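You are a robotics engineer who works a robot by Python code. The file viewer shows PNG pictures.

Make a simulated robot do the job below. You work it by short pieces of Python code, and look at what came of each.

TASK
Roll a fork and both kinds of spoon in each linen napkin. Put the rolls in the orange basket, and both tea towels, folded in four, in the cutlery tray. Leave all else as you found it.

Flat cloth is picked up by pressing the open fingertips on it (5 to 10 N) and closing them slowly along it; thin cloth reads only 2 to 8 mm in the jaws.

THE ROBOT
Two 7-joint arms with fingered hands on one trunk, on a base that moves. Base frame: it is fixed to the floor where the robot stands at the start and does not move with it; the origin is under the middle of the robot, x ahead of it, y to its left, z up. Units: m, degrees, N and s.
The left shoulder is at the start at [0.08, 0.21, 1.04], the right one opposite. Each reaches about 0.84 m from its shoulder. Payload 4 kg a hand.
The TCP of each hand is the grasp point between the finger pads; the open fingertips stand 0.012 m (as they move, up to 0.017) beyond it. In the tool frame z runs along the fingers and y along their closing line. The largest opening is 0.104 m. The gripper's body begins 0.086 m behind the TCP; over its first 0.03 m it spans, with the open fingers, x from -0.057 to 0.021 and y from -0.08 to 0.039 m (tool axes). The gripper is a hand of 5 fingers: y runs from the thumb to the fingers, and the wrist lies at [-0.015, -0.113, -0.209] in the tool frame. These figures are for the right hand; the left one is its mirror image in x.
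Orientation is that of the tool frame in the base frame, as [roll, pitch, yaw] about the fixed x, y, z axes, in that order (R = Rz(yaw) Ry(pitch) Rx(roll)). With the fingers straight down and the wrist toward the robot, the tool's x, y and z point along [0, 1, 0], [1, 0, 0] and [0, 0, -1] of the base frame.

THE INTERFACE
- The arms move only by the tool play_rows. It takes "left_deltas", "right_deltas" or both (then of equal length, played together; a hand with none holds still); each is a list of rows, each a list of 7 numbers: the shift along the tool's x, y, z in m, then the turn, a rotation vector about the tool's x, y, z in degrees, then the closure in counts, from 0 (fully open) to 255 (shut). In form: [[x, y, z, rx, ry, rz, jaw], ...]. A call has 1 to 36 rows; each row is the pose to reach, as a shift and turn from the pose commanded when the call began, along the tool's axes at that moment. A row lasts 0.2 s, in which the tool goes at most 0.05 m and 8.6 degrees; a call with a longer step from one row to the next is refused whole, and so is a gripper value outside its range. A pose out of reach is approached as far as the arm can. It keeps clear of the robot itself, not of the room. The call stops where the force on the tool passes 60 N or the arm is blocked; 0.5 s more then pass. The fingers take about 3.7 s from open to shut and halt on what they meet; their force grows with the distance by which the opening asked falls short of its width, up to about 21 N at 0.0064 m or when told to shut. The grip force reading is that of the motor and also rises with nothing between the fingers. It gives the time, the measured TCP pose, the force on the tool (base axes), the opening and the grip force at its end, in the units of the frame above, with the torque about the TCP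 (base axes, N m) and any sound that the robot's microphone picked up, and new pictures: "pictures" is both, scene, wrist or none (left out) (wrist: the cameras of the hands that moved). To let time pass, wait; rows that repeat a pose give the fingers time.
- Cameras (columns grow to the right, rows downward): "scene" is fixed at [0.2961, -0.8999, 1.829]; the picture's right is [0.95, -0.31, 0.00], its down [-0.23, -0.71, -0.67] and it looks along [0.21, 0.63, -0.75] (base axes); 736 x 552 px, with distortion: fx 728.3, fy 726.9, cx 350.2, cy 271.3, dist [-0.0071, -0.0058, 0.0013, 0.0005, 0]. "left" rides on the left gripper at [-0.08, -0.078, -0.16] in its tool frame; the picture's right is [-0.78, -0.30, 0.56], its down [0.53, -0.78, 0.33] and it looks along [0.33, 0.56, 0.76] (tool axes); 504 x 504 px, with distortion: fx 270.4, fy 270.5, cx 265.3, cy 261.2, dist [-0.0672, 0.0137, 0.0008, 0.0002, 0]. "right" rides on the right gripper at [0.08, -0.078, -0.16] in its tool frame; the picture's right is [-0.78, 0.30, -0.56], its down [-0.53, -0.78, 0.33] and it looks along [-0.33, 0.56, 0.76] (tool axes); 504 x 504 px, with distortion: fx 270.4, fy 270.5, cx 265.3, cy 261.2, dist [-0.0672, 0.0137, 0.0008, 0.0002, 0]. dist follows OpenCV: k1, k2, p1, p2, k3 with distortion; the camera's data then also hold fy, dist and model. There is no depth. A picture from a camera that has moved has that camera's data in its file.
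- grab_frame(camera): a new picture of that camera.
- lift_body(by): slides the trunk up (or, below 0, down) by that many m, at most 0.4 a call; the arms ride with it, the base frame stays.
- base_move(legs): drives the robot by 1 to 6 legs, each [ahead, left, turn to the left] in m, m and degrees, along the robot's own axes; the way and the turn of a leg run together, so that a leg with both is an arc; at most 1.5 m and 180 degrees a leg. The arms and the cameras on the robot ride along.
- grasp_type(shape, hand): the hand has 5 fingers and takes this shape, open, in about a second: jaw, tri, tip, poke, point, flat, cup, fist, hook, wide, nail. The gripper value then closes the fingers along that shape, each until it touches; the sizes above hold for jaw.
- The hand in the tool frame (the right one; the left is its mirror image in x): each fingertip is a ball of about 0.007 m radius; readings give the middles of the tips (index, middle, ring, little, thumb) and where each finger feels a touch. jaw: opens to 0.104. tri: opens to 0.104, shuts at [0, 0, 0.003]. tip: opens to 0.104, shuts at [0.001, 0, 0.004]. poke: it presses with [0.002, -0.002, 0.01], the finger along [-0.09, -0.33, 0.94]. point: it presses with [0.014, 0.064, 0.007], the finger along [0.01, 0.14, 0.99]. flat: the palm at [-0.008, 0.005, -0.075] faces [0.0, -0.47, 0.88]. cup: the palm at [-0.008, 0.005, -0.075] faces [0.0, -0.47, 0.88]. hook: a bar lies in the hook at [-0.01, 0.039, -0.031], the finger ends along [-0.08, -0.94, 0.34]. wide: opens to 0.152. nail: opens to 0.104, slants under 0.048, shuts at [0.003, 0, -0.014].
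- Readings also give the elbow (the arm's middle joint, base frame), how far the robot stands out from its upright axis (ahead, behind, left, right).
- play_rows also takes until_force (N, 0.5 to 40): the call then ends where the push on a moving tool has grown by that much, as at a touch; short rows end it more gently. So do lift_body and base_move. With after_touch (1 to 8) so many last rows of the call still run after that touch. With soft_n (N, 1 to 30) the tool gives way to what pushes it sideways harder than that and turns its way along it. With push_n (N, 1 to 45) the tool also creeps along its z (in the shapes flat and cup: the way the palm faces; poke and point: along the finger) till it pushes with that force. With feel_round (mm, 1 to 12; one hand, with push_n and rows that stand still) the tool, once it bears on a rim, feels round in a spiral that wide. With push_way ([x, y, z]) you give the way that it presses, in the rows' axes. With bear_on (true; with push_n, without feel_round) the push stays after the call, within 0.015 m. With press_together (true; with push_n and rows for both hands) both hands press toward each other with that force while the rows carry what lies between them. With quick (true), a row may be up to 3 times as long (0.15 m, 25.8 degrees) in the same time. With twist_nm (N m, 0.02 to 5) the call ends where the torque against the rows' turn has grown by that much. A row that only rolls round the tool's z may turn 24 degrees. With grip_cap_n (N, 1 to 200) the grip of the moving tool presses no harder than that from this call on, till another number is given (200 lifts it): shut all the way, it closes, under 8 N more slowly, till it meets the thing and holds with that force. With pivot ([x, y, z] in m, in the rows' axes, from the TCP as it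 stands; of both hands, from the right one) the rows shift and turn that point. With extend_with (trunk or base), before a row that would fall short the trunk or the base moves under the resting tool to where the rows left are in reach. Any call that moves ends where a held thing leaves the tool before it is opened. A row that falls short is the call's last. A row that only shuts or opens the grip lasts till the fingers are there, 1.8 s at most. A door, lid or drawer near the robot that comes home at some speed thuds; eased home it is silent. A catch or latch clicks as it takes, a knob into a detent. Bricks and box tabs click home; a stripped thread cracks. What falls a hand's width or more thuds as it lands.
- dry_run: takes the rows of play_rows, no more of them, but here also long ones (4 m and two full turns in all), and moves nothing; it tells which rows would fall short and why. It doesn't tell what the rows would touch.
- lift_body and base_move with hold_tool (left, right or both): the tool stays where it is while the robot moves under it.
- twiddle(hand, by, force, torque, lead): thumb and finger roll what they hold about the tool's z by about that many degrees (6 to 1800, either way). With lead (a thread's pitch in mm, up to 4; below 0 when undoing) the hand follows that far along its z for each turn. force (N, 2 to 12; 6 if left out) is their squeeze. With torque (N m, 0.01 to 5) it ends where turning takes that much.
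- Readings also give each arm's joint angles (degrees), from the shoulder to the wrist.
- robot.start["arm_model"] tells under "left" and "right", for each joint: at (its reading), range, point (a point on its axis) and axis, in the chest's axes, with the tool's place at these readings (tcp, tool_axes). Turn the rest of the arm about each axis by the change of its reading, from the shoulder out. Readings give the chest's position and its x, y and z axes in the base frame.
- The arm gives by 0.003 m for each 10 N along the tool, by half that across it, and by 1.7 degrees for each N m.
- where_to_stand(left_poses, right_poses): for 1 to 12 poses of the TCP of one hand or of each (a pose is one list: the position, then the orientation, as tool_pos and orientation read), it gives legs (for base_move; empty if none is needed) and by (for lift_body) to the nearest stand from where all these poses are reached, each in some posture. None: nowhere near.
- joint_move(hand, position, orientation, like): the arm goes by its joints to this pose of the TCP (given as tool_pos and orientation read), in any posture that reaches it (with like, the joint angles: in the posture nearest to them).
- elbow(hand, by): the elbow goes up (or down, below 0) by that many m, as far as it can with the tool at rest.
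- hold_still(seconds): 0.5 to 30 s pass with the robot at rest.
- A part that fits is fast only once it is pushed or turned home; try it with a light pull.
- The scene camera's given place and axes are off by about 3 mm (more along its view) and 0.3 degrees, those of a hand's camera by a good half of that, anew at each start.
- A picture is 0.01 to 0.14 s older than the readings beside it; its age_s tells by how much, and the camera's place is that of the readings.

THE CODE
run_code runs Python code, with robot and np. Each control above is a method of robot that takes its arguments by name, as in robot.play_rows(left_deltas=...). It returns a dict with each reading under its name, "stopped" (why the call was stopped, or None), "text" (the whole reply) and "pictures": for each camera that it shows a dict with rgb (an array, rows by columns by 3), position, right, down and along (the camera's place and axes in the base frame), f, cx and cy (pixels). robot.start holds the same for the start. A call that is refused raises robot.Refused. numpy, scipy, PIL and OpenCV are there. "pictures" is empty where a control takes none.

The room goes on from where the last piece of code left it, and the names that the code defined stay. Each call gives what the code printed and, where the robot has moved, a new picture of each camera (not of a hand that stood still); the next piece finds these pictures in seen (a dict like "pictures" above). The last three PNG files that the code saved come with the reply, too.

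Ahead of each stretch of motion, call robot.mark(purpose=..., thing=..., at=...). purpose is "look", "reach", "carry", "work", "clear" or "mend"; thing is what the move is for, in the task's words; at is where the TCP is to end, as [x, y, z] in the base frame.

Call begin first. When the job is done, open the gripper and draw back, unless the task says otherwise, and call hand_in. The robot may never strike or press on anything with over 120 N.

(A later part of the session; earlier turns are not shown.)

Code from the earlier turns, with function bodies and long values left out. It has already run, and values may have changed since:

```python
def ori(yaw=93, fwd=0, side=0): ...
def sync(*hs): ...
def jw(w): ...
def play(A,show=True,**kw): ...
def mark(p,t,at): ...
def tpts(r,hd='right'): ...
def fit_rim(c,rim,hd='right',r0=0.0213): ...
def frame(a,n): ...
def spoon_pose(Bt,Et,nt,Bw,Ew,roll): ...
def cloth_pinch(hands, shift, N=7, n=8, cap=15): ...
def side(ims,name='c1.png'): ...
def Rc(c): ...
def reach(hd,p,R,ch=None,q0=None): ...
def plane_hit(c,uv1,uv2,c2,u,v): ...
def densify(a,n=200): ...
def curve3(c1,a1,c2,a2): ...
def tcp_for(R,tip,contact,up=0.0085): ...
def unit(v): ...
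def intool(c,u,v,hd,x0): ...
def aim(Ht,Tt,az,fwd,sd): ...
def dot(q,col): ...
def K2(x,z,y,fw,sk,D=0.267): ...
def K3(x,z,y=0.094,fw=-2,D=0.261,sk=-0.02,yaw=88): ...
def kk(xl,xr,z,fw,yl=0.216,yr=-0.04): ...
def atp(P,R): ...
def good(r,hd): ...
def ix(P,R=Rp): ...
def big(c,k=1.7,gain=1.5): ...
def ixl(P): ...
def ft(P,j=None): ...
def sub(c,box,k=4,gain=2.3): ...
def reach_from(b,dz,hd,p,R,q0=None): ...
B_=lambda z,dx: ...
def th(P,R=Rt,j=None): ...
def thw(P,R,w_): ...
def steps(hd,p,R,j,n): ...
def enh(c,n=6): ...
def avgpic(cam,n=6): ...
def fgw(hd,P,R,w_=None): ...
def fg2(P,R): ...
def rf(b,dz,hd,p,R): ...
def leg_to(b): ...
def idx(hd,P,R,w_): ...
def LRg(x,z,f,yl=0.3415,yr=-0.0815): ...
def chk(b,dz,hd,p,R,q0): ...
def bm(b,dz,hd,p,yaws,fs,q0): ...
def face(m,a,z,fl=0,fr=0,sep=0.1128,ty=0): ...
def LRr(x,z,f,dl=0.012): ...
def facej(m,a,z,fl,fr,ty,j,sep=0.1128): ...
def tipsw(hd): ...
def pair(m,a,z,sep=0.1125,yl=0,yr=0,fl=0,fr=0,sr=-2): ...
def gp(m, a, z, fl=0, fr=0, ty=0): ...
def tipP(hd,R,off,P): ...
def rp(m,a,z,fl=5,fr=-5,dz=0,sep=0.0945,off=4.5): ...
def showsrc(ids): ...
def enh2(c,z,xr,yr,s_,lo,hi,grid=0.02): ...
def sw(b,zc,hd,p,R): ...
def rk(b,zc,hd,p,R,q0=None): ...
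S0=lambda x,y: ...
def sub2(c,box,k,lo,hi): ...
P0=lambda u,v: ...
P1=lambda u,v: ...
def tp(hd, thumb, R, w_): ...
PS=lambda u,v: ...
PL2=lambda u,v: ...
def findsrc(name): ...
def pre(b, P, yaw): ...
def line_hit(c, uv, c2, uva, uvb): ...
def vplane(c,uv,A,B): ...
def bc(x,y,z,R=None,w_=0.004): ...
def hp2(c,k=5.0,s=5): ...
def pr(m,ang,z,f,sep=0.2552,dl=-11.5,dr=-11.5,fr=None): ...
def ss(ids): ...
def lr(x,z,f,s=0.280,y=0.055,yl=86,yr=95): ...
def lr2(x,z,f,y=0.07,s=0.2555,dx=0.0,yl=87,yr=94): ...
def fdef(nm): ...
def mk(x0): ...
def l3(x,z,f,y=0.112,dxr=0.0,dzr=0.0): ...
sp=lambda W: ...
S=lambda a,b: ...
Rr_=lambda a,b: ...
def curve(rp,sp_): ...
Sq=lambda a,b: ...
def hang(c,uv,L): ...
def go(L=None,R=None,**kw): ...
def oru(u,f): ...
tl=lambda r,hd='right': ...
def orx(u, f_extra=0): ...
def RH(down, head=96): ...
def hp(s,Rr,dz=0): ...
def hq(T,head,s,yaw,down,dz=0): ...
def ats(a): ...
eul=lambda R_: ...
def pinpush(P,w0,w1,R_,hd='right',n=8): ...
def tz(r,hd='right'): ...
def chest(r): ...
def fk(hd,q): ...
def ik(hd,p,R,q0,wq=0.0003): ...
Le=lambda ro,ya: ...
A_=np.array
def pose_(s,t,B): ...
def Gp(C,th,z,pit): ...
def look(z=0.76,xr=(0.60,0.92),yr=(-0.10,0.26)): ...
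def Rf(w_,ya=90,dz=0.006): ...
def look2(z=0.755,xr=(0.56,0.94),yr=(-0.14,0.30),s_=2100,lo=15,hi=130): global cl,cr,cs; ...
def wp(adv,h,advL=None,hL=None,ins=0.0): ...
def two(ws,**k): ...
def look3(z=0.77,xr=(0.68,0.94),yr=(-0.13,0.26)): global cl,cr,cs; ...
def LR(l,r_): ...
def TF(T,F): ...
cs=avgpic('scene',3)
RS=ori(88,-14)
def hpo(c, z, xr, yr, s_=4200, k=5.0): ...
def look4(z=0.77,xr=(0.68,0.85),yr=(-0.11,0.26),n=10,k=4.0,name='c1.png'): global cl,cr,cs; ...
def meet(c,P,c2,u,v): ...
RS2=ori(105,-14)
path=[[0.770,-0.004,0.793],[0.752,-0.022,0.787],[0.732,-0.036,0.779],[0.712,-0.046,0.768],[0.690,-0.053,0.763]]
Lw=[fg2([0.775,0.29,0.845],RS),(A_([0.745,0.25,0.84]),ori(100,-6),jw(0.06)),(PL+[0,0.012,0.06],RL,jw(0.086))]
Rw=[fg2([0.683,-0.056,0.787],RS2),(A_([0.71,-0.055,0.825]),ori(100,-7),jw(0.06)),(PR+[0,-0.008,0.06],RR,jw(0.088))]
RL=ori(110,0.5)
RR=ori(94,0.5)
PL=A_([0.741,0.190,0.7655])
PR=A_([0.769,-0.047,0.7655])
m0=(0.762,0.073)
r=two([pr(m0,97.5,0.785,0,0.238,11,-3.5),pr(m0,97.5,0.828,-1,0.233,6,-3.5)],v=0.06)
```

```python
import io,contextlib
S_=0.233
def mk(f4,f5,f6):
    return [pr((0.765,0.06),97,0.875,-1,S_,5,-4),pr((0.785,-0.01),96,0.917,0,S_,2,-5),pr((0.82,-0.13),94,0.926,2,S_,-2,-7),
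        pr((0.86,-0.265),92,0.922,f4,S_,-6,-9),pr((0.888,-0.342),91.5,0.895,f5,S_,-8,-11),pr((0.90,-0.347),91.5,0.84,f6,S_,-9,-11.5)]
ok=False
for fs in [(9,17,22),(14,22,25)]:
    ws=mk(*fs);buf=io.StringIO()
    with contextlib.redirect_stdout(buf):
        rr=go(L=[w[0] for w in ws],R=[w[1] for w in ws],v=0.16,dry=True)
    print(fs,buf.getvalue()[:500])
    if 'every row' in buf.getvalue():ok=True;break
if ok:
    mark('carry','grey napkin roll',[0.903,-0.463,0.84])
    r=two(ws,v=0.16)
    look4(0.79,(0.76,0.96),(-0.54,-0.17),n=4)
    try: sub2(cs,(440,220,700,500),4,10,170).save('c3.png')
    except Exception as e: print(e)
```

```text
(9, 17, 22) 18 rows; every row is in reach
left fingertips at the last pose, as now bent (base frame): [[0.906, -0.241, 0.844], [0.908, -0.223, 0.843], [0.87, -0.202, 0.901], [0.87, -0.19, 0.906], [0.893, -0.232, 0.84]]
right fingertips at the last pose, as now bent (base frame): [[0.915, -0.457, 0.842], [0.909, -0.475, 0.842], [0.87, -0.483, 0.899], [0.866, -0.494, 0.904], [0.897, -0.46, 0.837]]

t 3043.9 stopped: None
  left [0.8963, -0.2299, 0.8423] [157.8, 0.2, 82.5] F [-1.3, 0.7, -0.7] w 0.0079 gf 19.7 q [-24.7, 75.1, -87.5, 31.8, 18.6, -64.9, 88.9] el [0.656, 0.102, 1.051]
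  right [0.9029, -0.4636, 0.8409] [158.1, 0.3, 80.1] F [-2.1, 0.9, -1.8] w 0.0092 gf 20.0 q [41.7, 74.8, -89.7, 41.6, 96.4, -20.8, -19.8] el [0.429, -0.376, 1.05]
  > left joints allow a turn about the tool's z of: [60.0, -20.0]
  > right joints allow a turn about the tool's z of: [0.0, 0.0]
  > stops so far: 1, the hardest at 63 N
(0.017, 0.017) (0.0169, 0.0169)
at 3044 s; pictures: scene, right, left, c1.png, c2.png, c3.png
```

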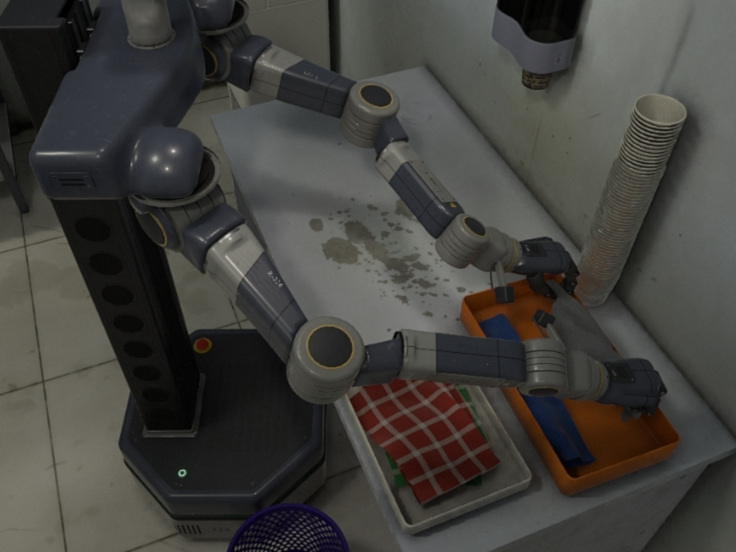

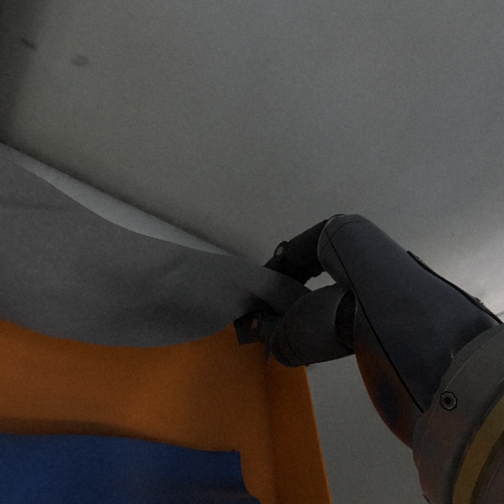

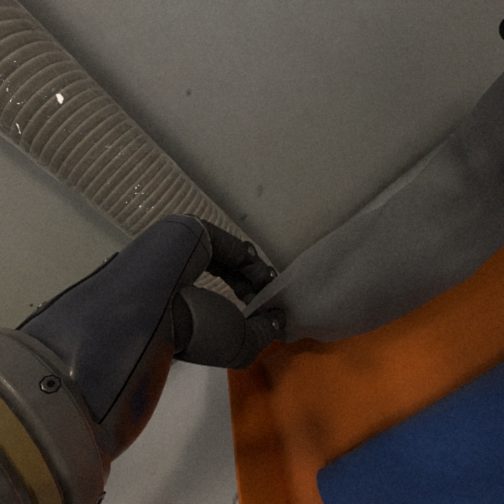

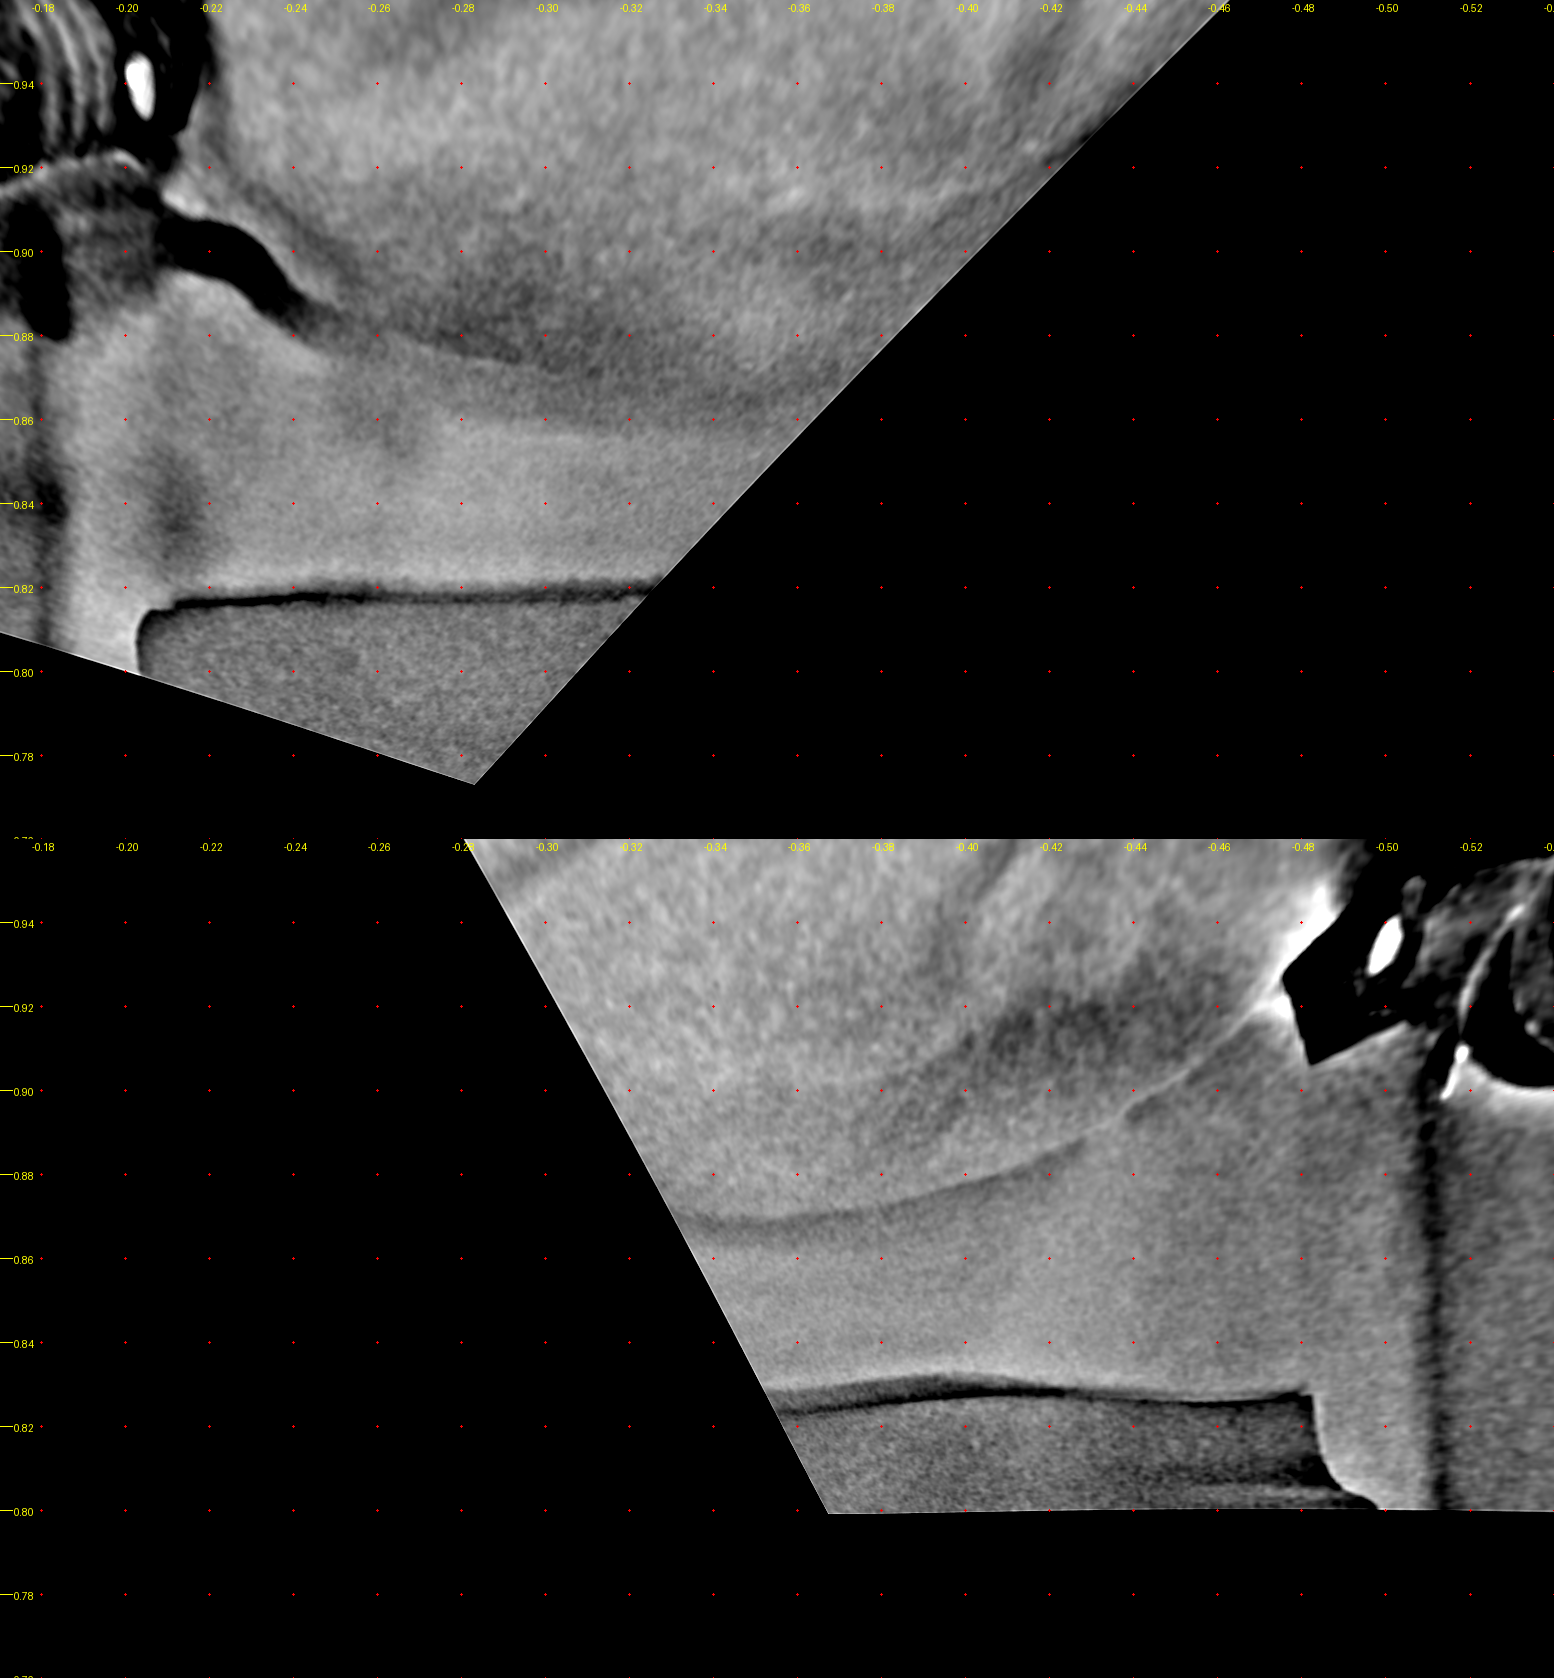

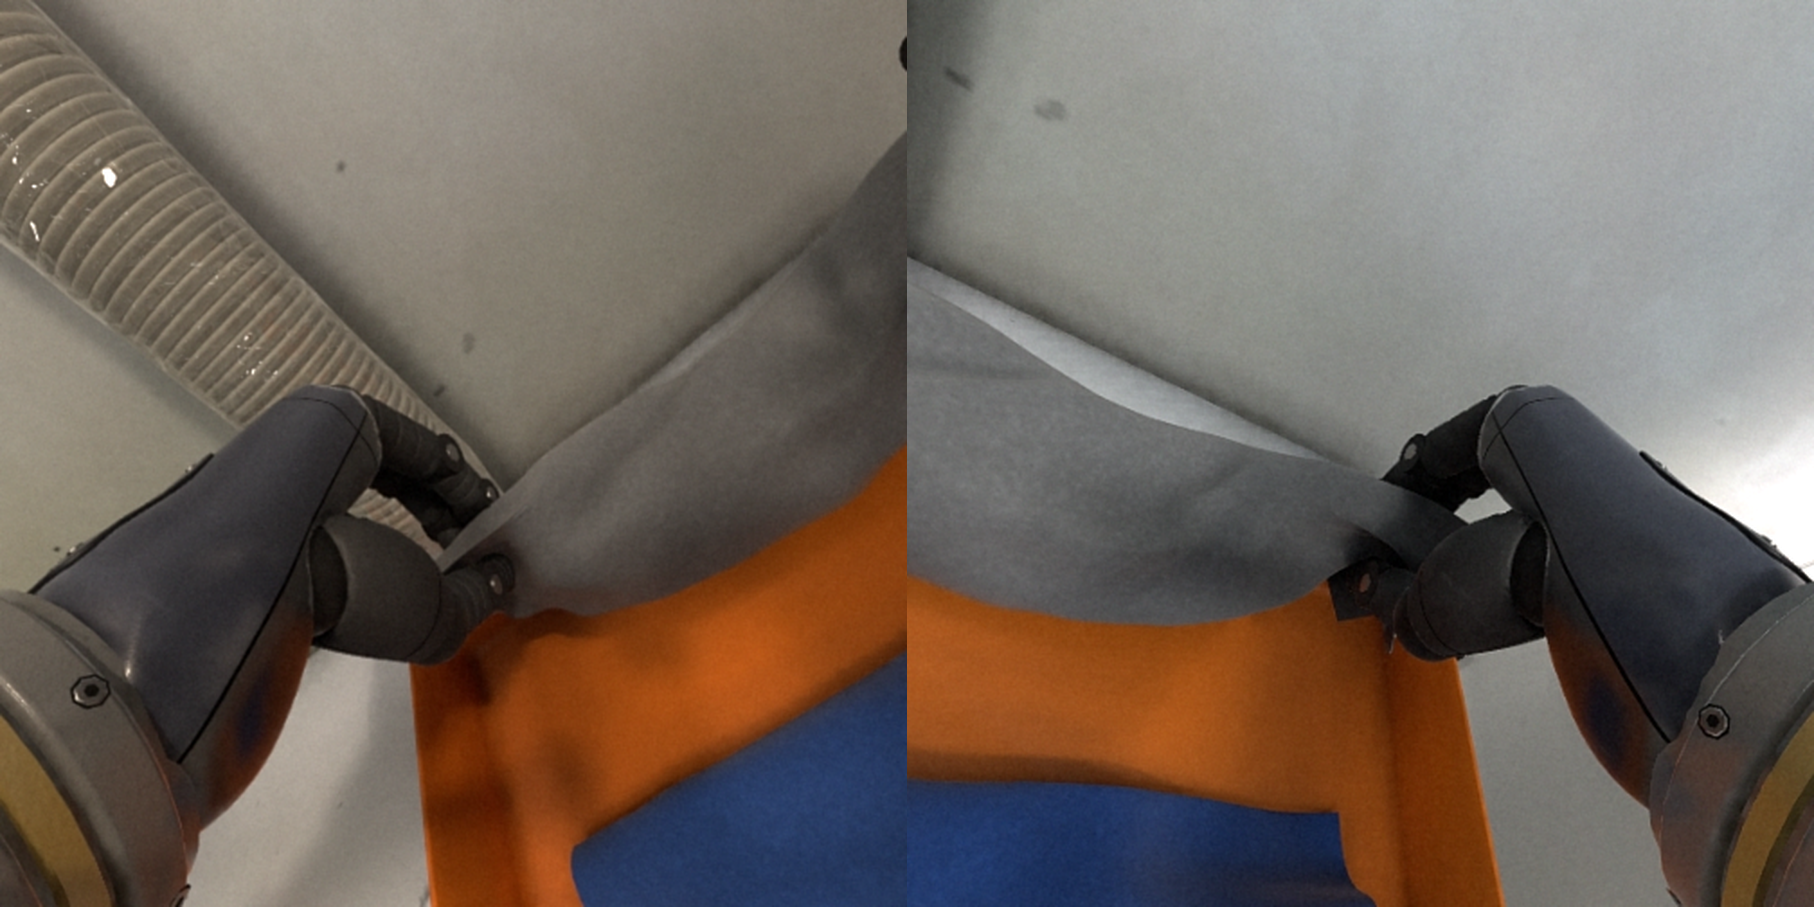

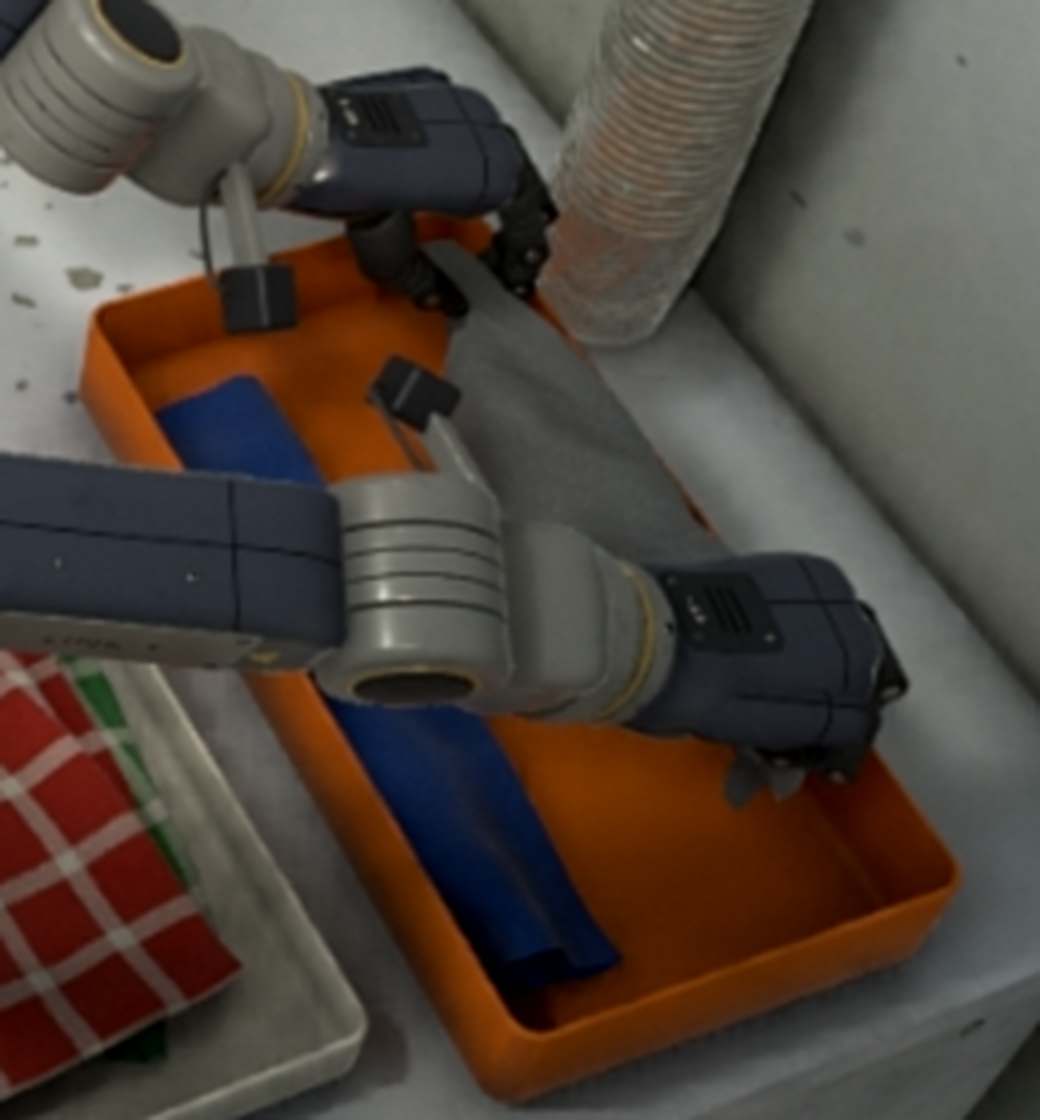

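```python
S_=0.234
ws=[pr((0.903,-0.347),91.5,0.818,24,S_,-9,-11.5),pr((0.898,-0.347),91.5,0.804,26,S_,-9,-11.5),pr((0.883,-0.347),91.5,0.797,26,0.236,-9,-11.5),pr((0.867,-0.347),91.5,0.791,24,0.238,-9,-11.5)]
mark('carry','grey napkin roll',[0.87,-0.466,0.791])
r=two(ws,v=0.05)
print(r['text'][-400:])
try:
    cl=avgpic('left',6);cr=avgpic('right',6);cs=avgpic('scene',5)
    side([big(cl,1.8,1.7),big(cr,1.8,2.0)],'c2.png')
    sub2(cs,(440,220,700,500),4,10,170).save('c3.png')
except Exception as e: print(e)
```

```text
t 3045.7 stopped: None
  left [0.8636, -0.2279, 0.7935] [156.0, 0.1, 82.5] F [-0.7, 0.3, -0.8] w 0.0079 gf 19.5 q [-26.5, 70.0, -91.9, 33.6, 14.5, -66.4, 98.1] el [0.645, 0.101, 1.028]
  right [0.8694, -0.466, 0.7917] [156.2, 0.2, 80.0] F [-1.9, 1.9, -0.6] w 0.009 gf 19.9 q [47.7, 67.2, -89.5, 46.0, 97.9, -15.3, -28.1] el [0.395, -0.376, 1.013]
  > left joints allow a turn about the tool's z of: [60.0, -20.0]
  > right joints allow a turn about the tool's z of: [0.0, 0.0]
  > stops so far: 1, the hardest at 63 N
(0.017, 0.017) (0.0188, 0.0188)
low a turn about the tool's z of: [60.0, -20.0]
right joints allow a turn about the tool's z of: [0.0, 0.0]
trunk travel left (down, up): [-0.504, 0.336]
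robot x, y, heading: [0.2919, 0.1115, -17.7]
stands out: [0.77, 0.27, 0.3, 0.5]
chest position: [0.2916, 0.1055, 1.1295]
chest axes: [[0.9514, -0.308, -0.0036], [0.308, 0.9514, 0.0017], [0.0029, -0.0028, 1.0]]
stops so far: 1, the hardest at 63 N
at 3046 s; pictures: scene, right, left, c2.png, c3.png
```

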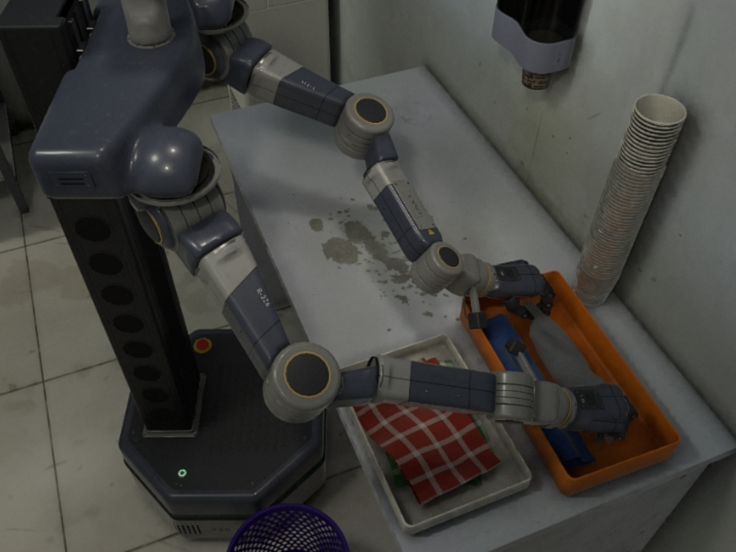

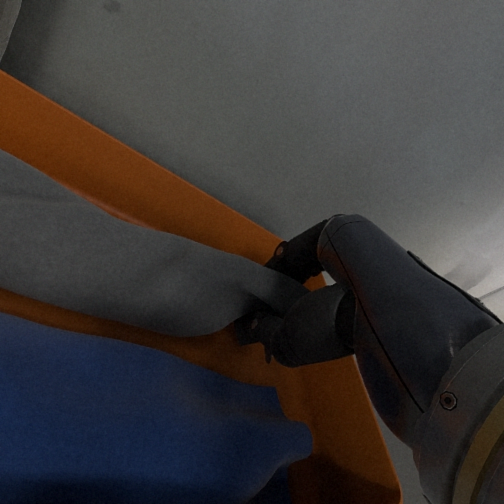

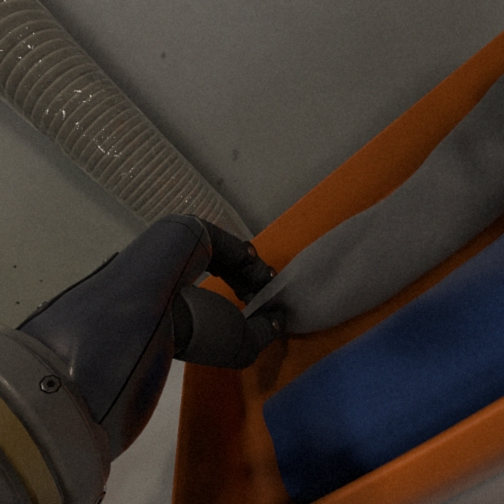

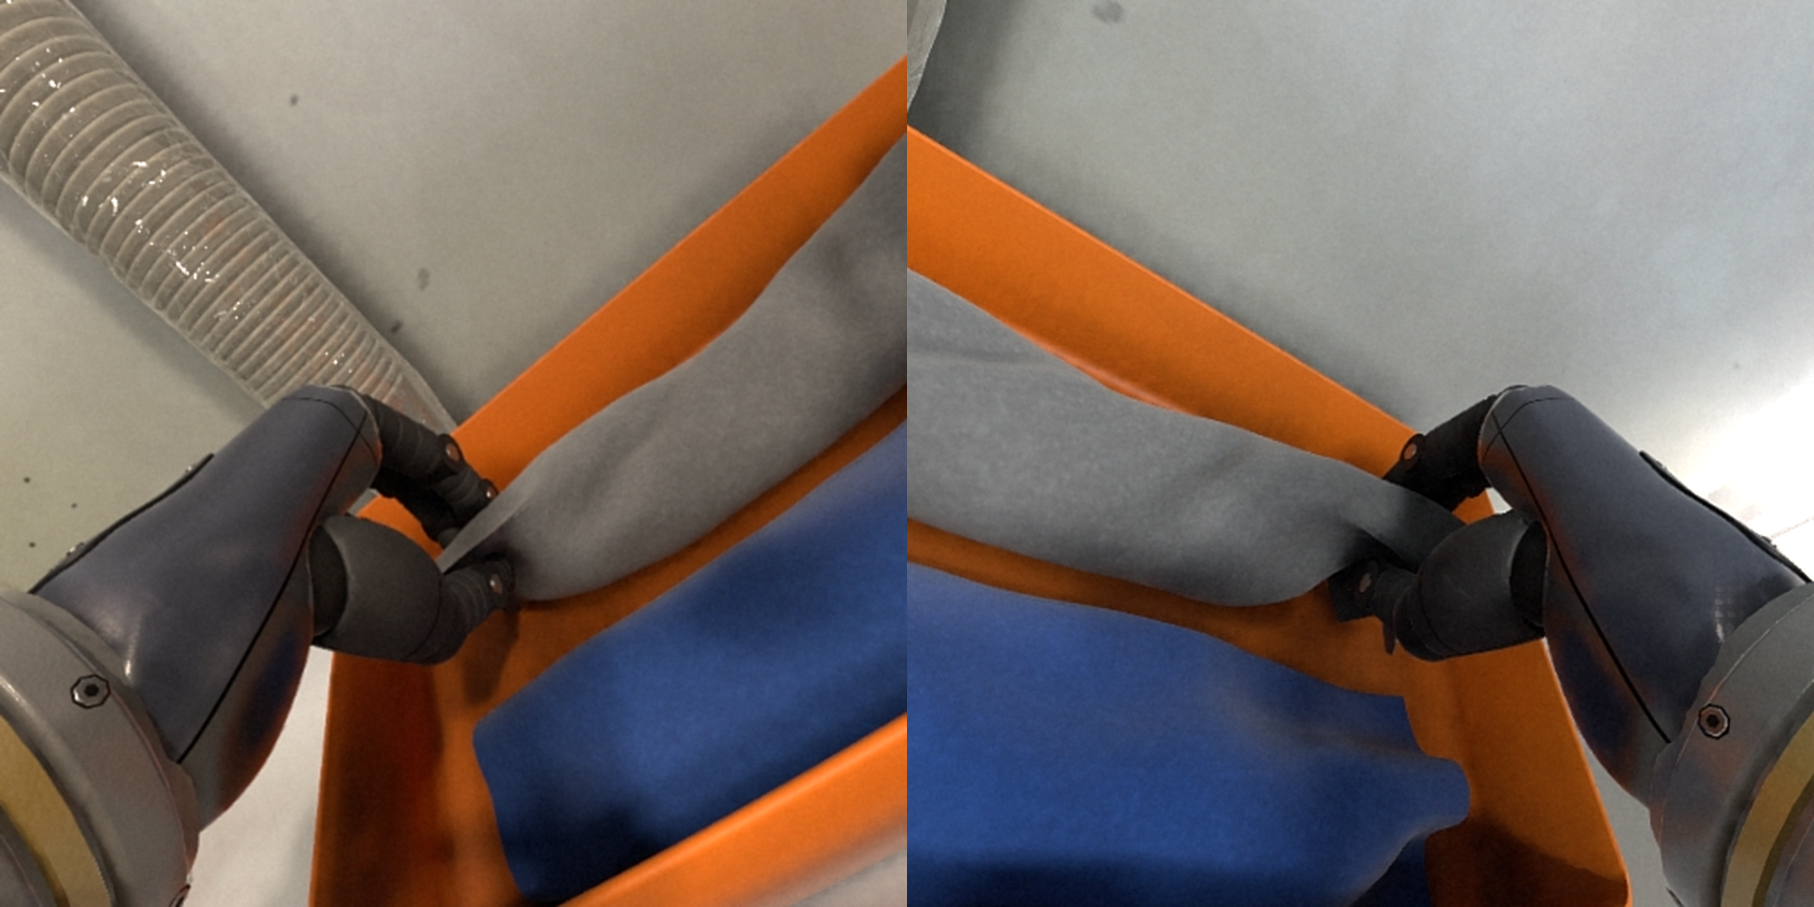

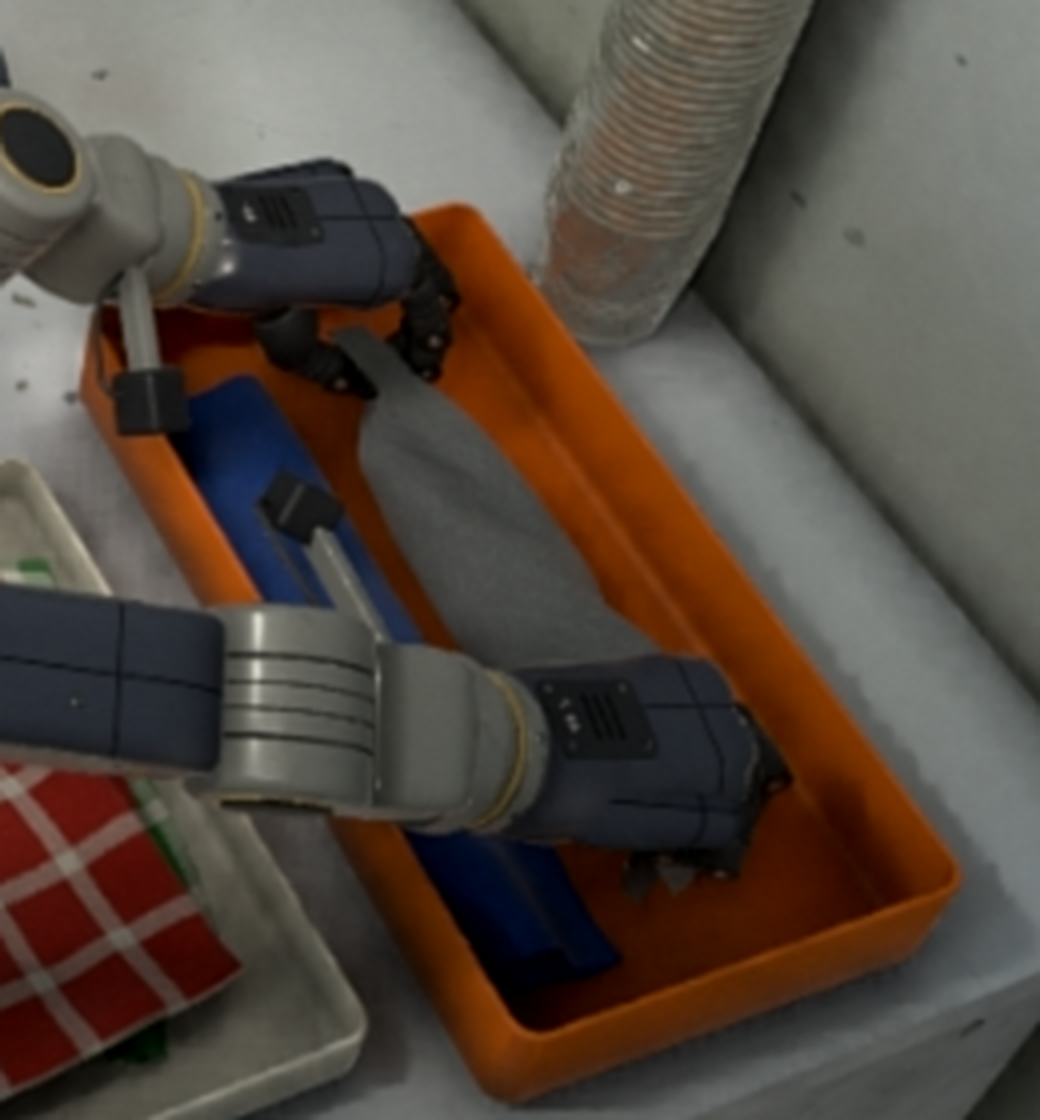

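```python
mark('carry','grey napkin roll',[0.864,-0.466,0.779])
w1=pr((0.861,-0.347),91.5,0.779,21,0.239,-9,-11.5)
r=two([w1],v=0.04,show=False)
mark('clear','grey napkin roll',[0.80,-0.50,0.93])
A={'left':[],'right':[]}
for hd,(p,R_,_),sg in zip(('left','right'),w1,(1,-1)):
    yv=R_.apply([0,1,0]);yv=yv*[1,1,0.8]
    for i in range(1,10):
        A[hd].append((p+yv*0.016*i/9,R_,255+(jw(0.044)-255)*i/9))
    for dz,do in [(0.005,0.002),(0.013,0.005),(0.024,0.008),(0.038,0.011),(0.055,0.013)]:
        A[hd].append((p+yv*0.016+A_([-0.1*dz,sg*do,dz]),R_,jw(0.047)))
r=play(A,show=False);print(r['stopped'])
r=go(L=[(A_([0.84,-0.205,0.90]),ori(84,16),jw(0.06))],R=[(A_([0.845,-0.485,0.90]),ori(80,16),jw(0.06))],v=0.1)
try:
    cl=avgpic('left',6);cr=avgpic('right',6);cs=avgpic('scene',5)
    side([big(cl,1.8,1.7),big(cr,1.8,2.0)],'c2.png')
    sub2(cs,(440,220,700,500),4,10,170).save('c3.png')
except Exception as e: print(e)
```

```text
(0.017, 0.017) (0.0188, 0.0188)
None
t 3051.3 stopped: None
  left [0.8391, -0.2047, 0.9019] [163.8, 0.2, 83.8] F [-0.7, 0.0, -0.3] w 0.0585 gf 0.1 q [-16.8, 80.3, -84.7, 54.0, 25.9, -82.8, 86.8] el [0.683, 0.132, 1.077]
  right [0.8439, -0.4839, 0.9015] [164.3, 0.2, 79.9] F [-2.2, 1.3, -1.4] w 0.0581 gf 0.1 q [52.2, 85.0, -93.5, 53.9, 96.6, -31.8, -11.2] el [0.383, -0.404, 1.104]
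  > left joints allow a turn about the tool's z of: [120.0, -40.0]
  > right joints allow a turn about the tool's z of: [0.0, -40.0]
  > stops so far: 1, the hardest at 63 N
at 3051 s; pictures: scene, right, left, c2.png, c3.png
```

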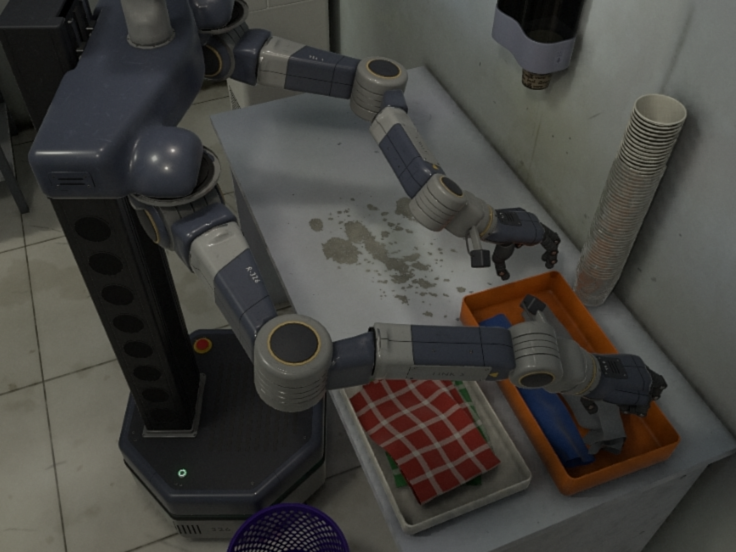

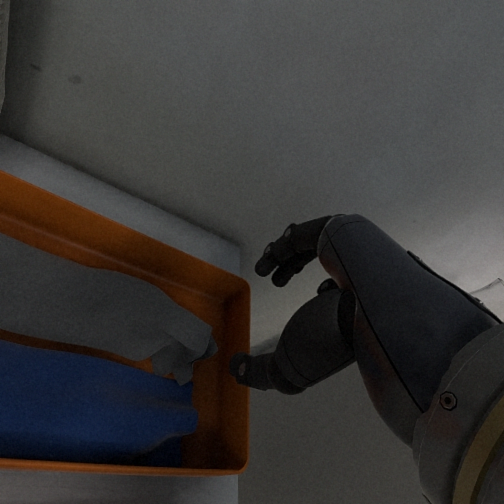

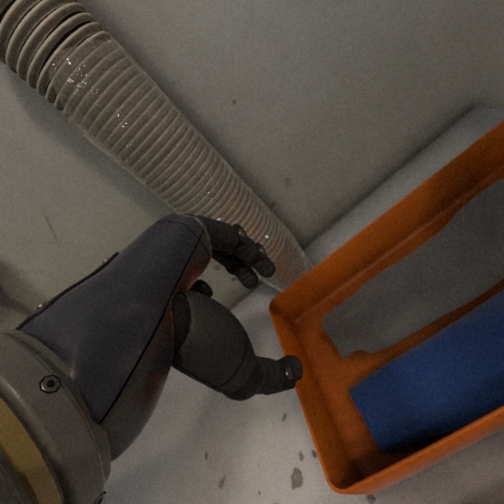

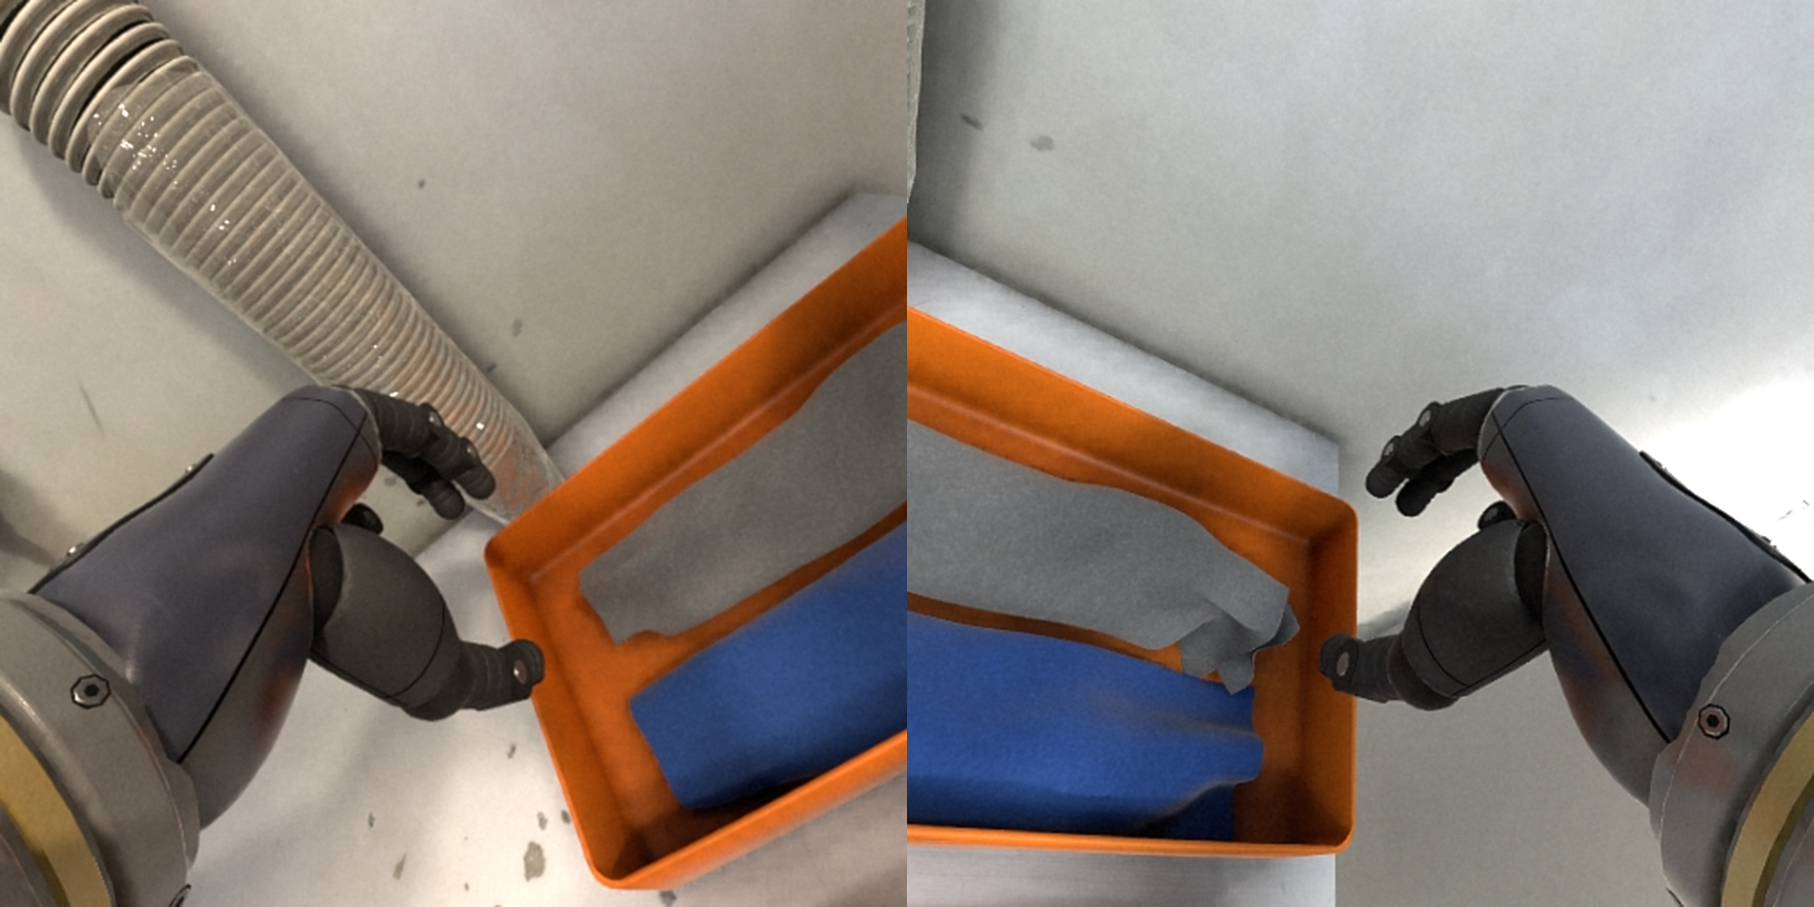

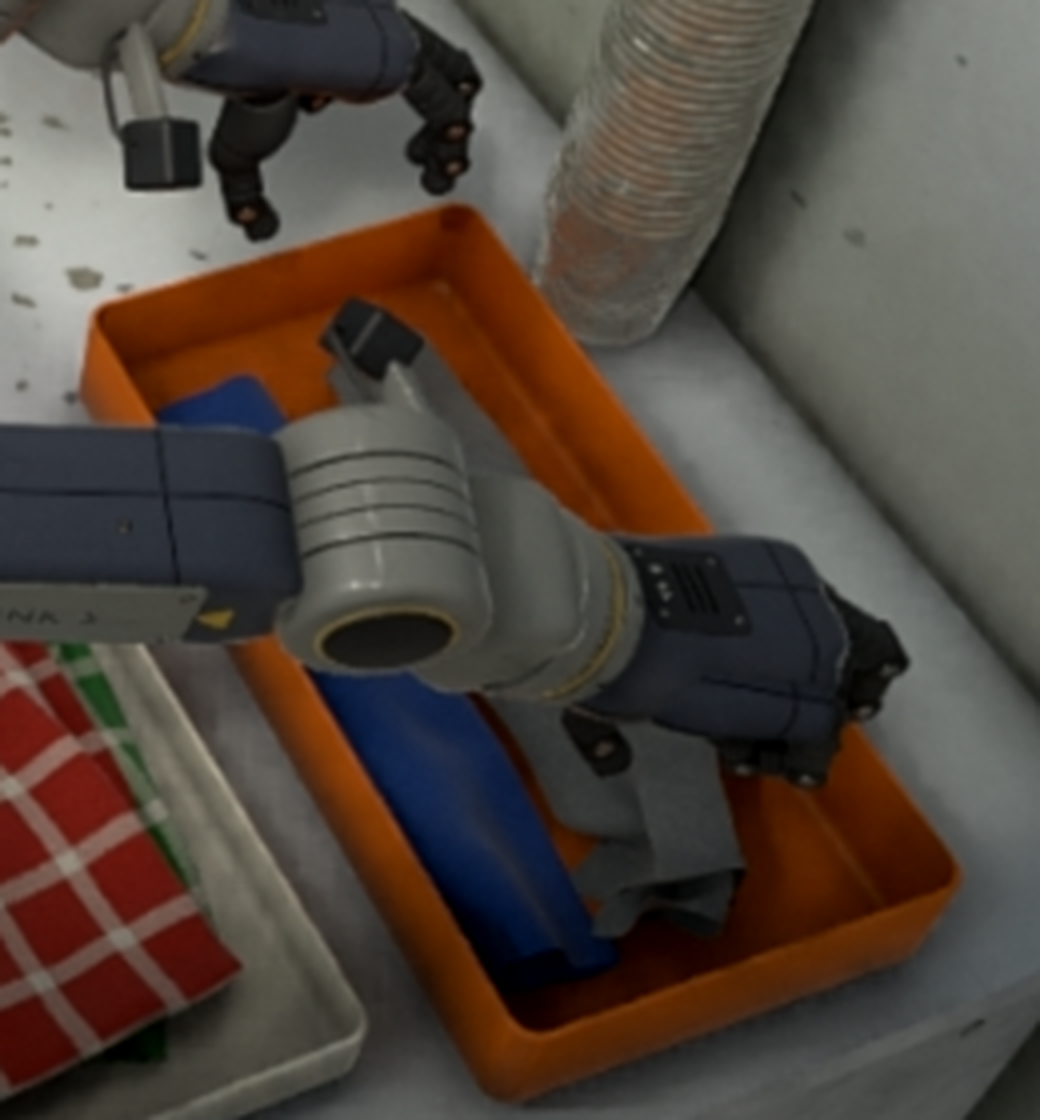

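```python
cl0,cr0=cl,cr
Lw=[(A_([0.76,-0.08,0.96]),ori(84,14),jw(0.08)),(A_([0.70,0.16,0.98]),ori(80,12),0)]
Rw=[(A_([0.76,-0.40,0.97]),ori(80,14),jw(0.08)),(A_([0.66,-0.14,0.99]),ori(80,12),0)]
buf=io.StringIO()
with contextlib.redirect_stdout(buf): go(L=Lw,R=Rw,v=0.2,dry=True)
print(buf.getvalue()[:300])
if 'every row' in buf.getvalue():
    mark('clear','grey napkin roll',[0.66,-0.14,0.99])
    r=go(L=Lw,R=Rw,v=0.2)
try:
    cs=avgpic('scene',12)
    side([enh2(cl0,0.77,(0.72,0.97),(-0.56,-0.15),2100,5,110),enh2(cr0,0.77,(0.72,0.97),(-0.56,-0.15),2100,5,90)],'c1.png')
    enh2(cs,0.77,(0.44,1.0),(-0.60,-0.10),2100,10,150).save('c2.png')
    sub2(cs,(320,240,700,550),4,10,170).save('c3.png')
except Exception as e: print(e)
```

```text
14 rows; every row is in reach
left fingertips at the last pose, as now bent (base frame): [[0.734, 0.145, 0.985], [0.737, 0.163, 0.984], [0.685, 0.189, 1.034], [0.685, 0.2, 1.039], [0.663, 0.167, 0.97]]
right fingertips at the last pose, as now bent (base frame): [[0.697, -0.137, 0.994], [0.695, -0
t 3055.3 stopped: None
  left [0.6993, 0.1604, 0.9808] [167.7, 0.4, 80.1] F [-0.3, 0.8, 0.8] w 0.097 gf 0.0 q [57.2, 98.3, -79.2, 144.3, 54.3, -93.9, 94.5] el [0.647, 0.487, 1.169]
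  right [0.6593, -0.1396, 0.99] [168.1, 0.1, 80.0] F [-0.8, 1.6, -1.4] w 0.0977 gf 0.0 q [52.4, 99.6, -81.2, 132.0, 55.4, -77.0, 78.1] el [0.381, -0.401, 1.176]
  > left joints allow a turn about the tool's z of: [0.0, -30.0]
  > right joints allow a turn about the tool's z of: [90.0, -220.0]
  > stops so far: 1, the hardest at 63 N
at 3056 s; pictures: scene, right, left, c1.png, c2.png, c3.png
```

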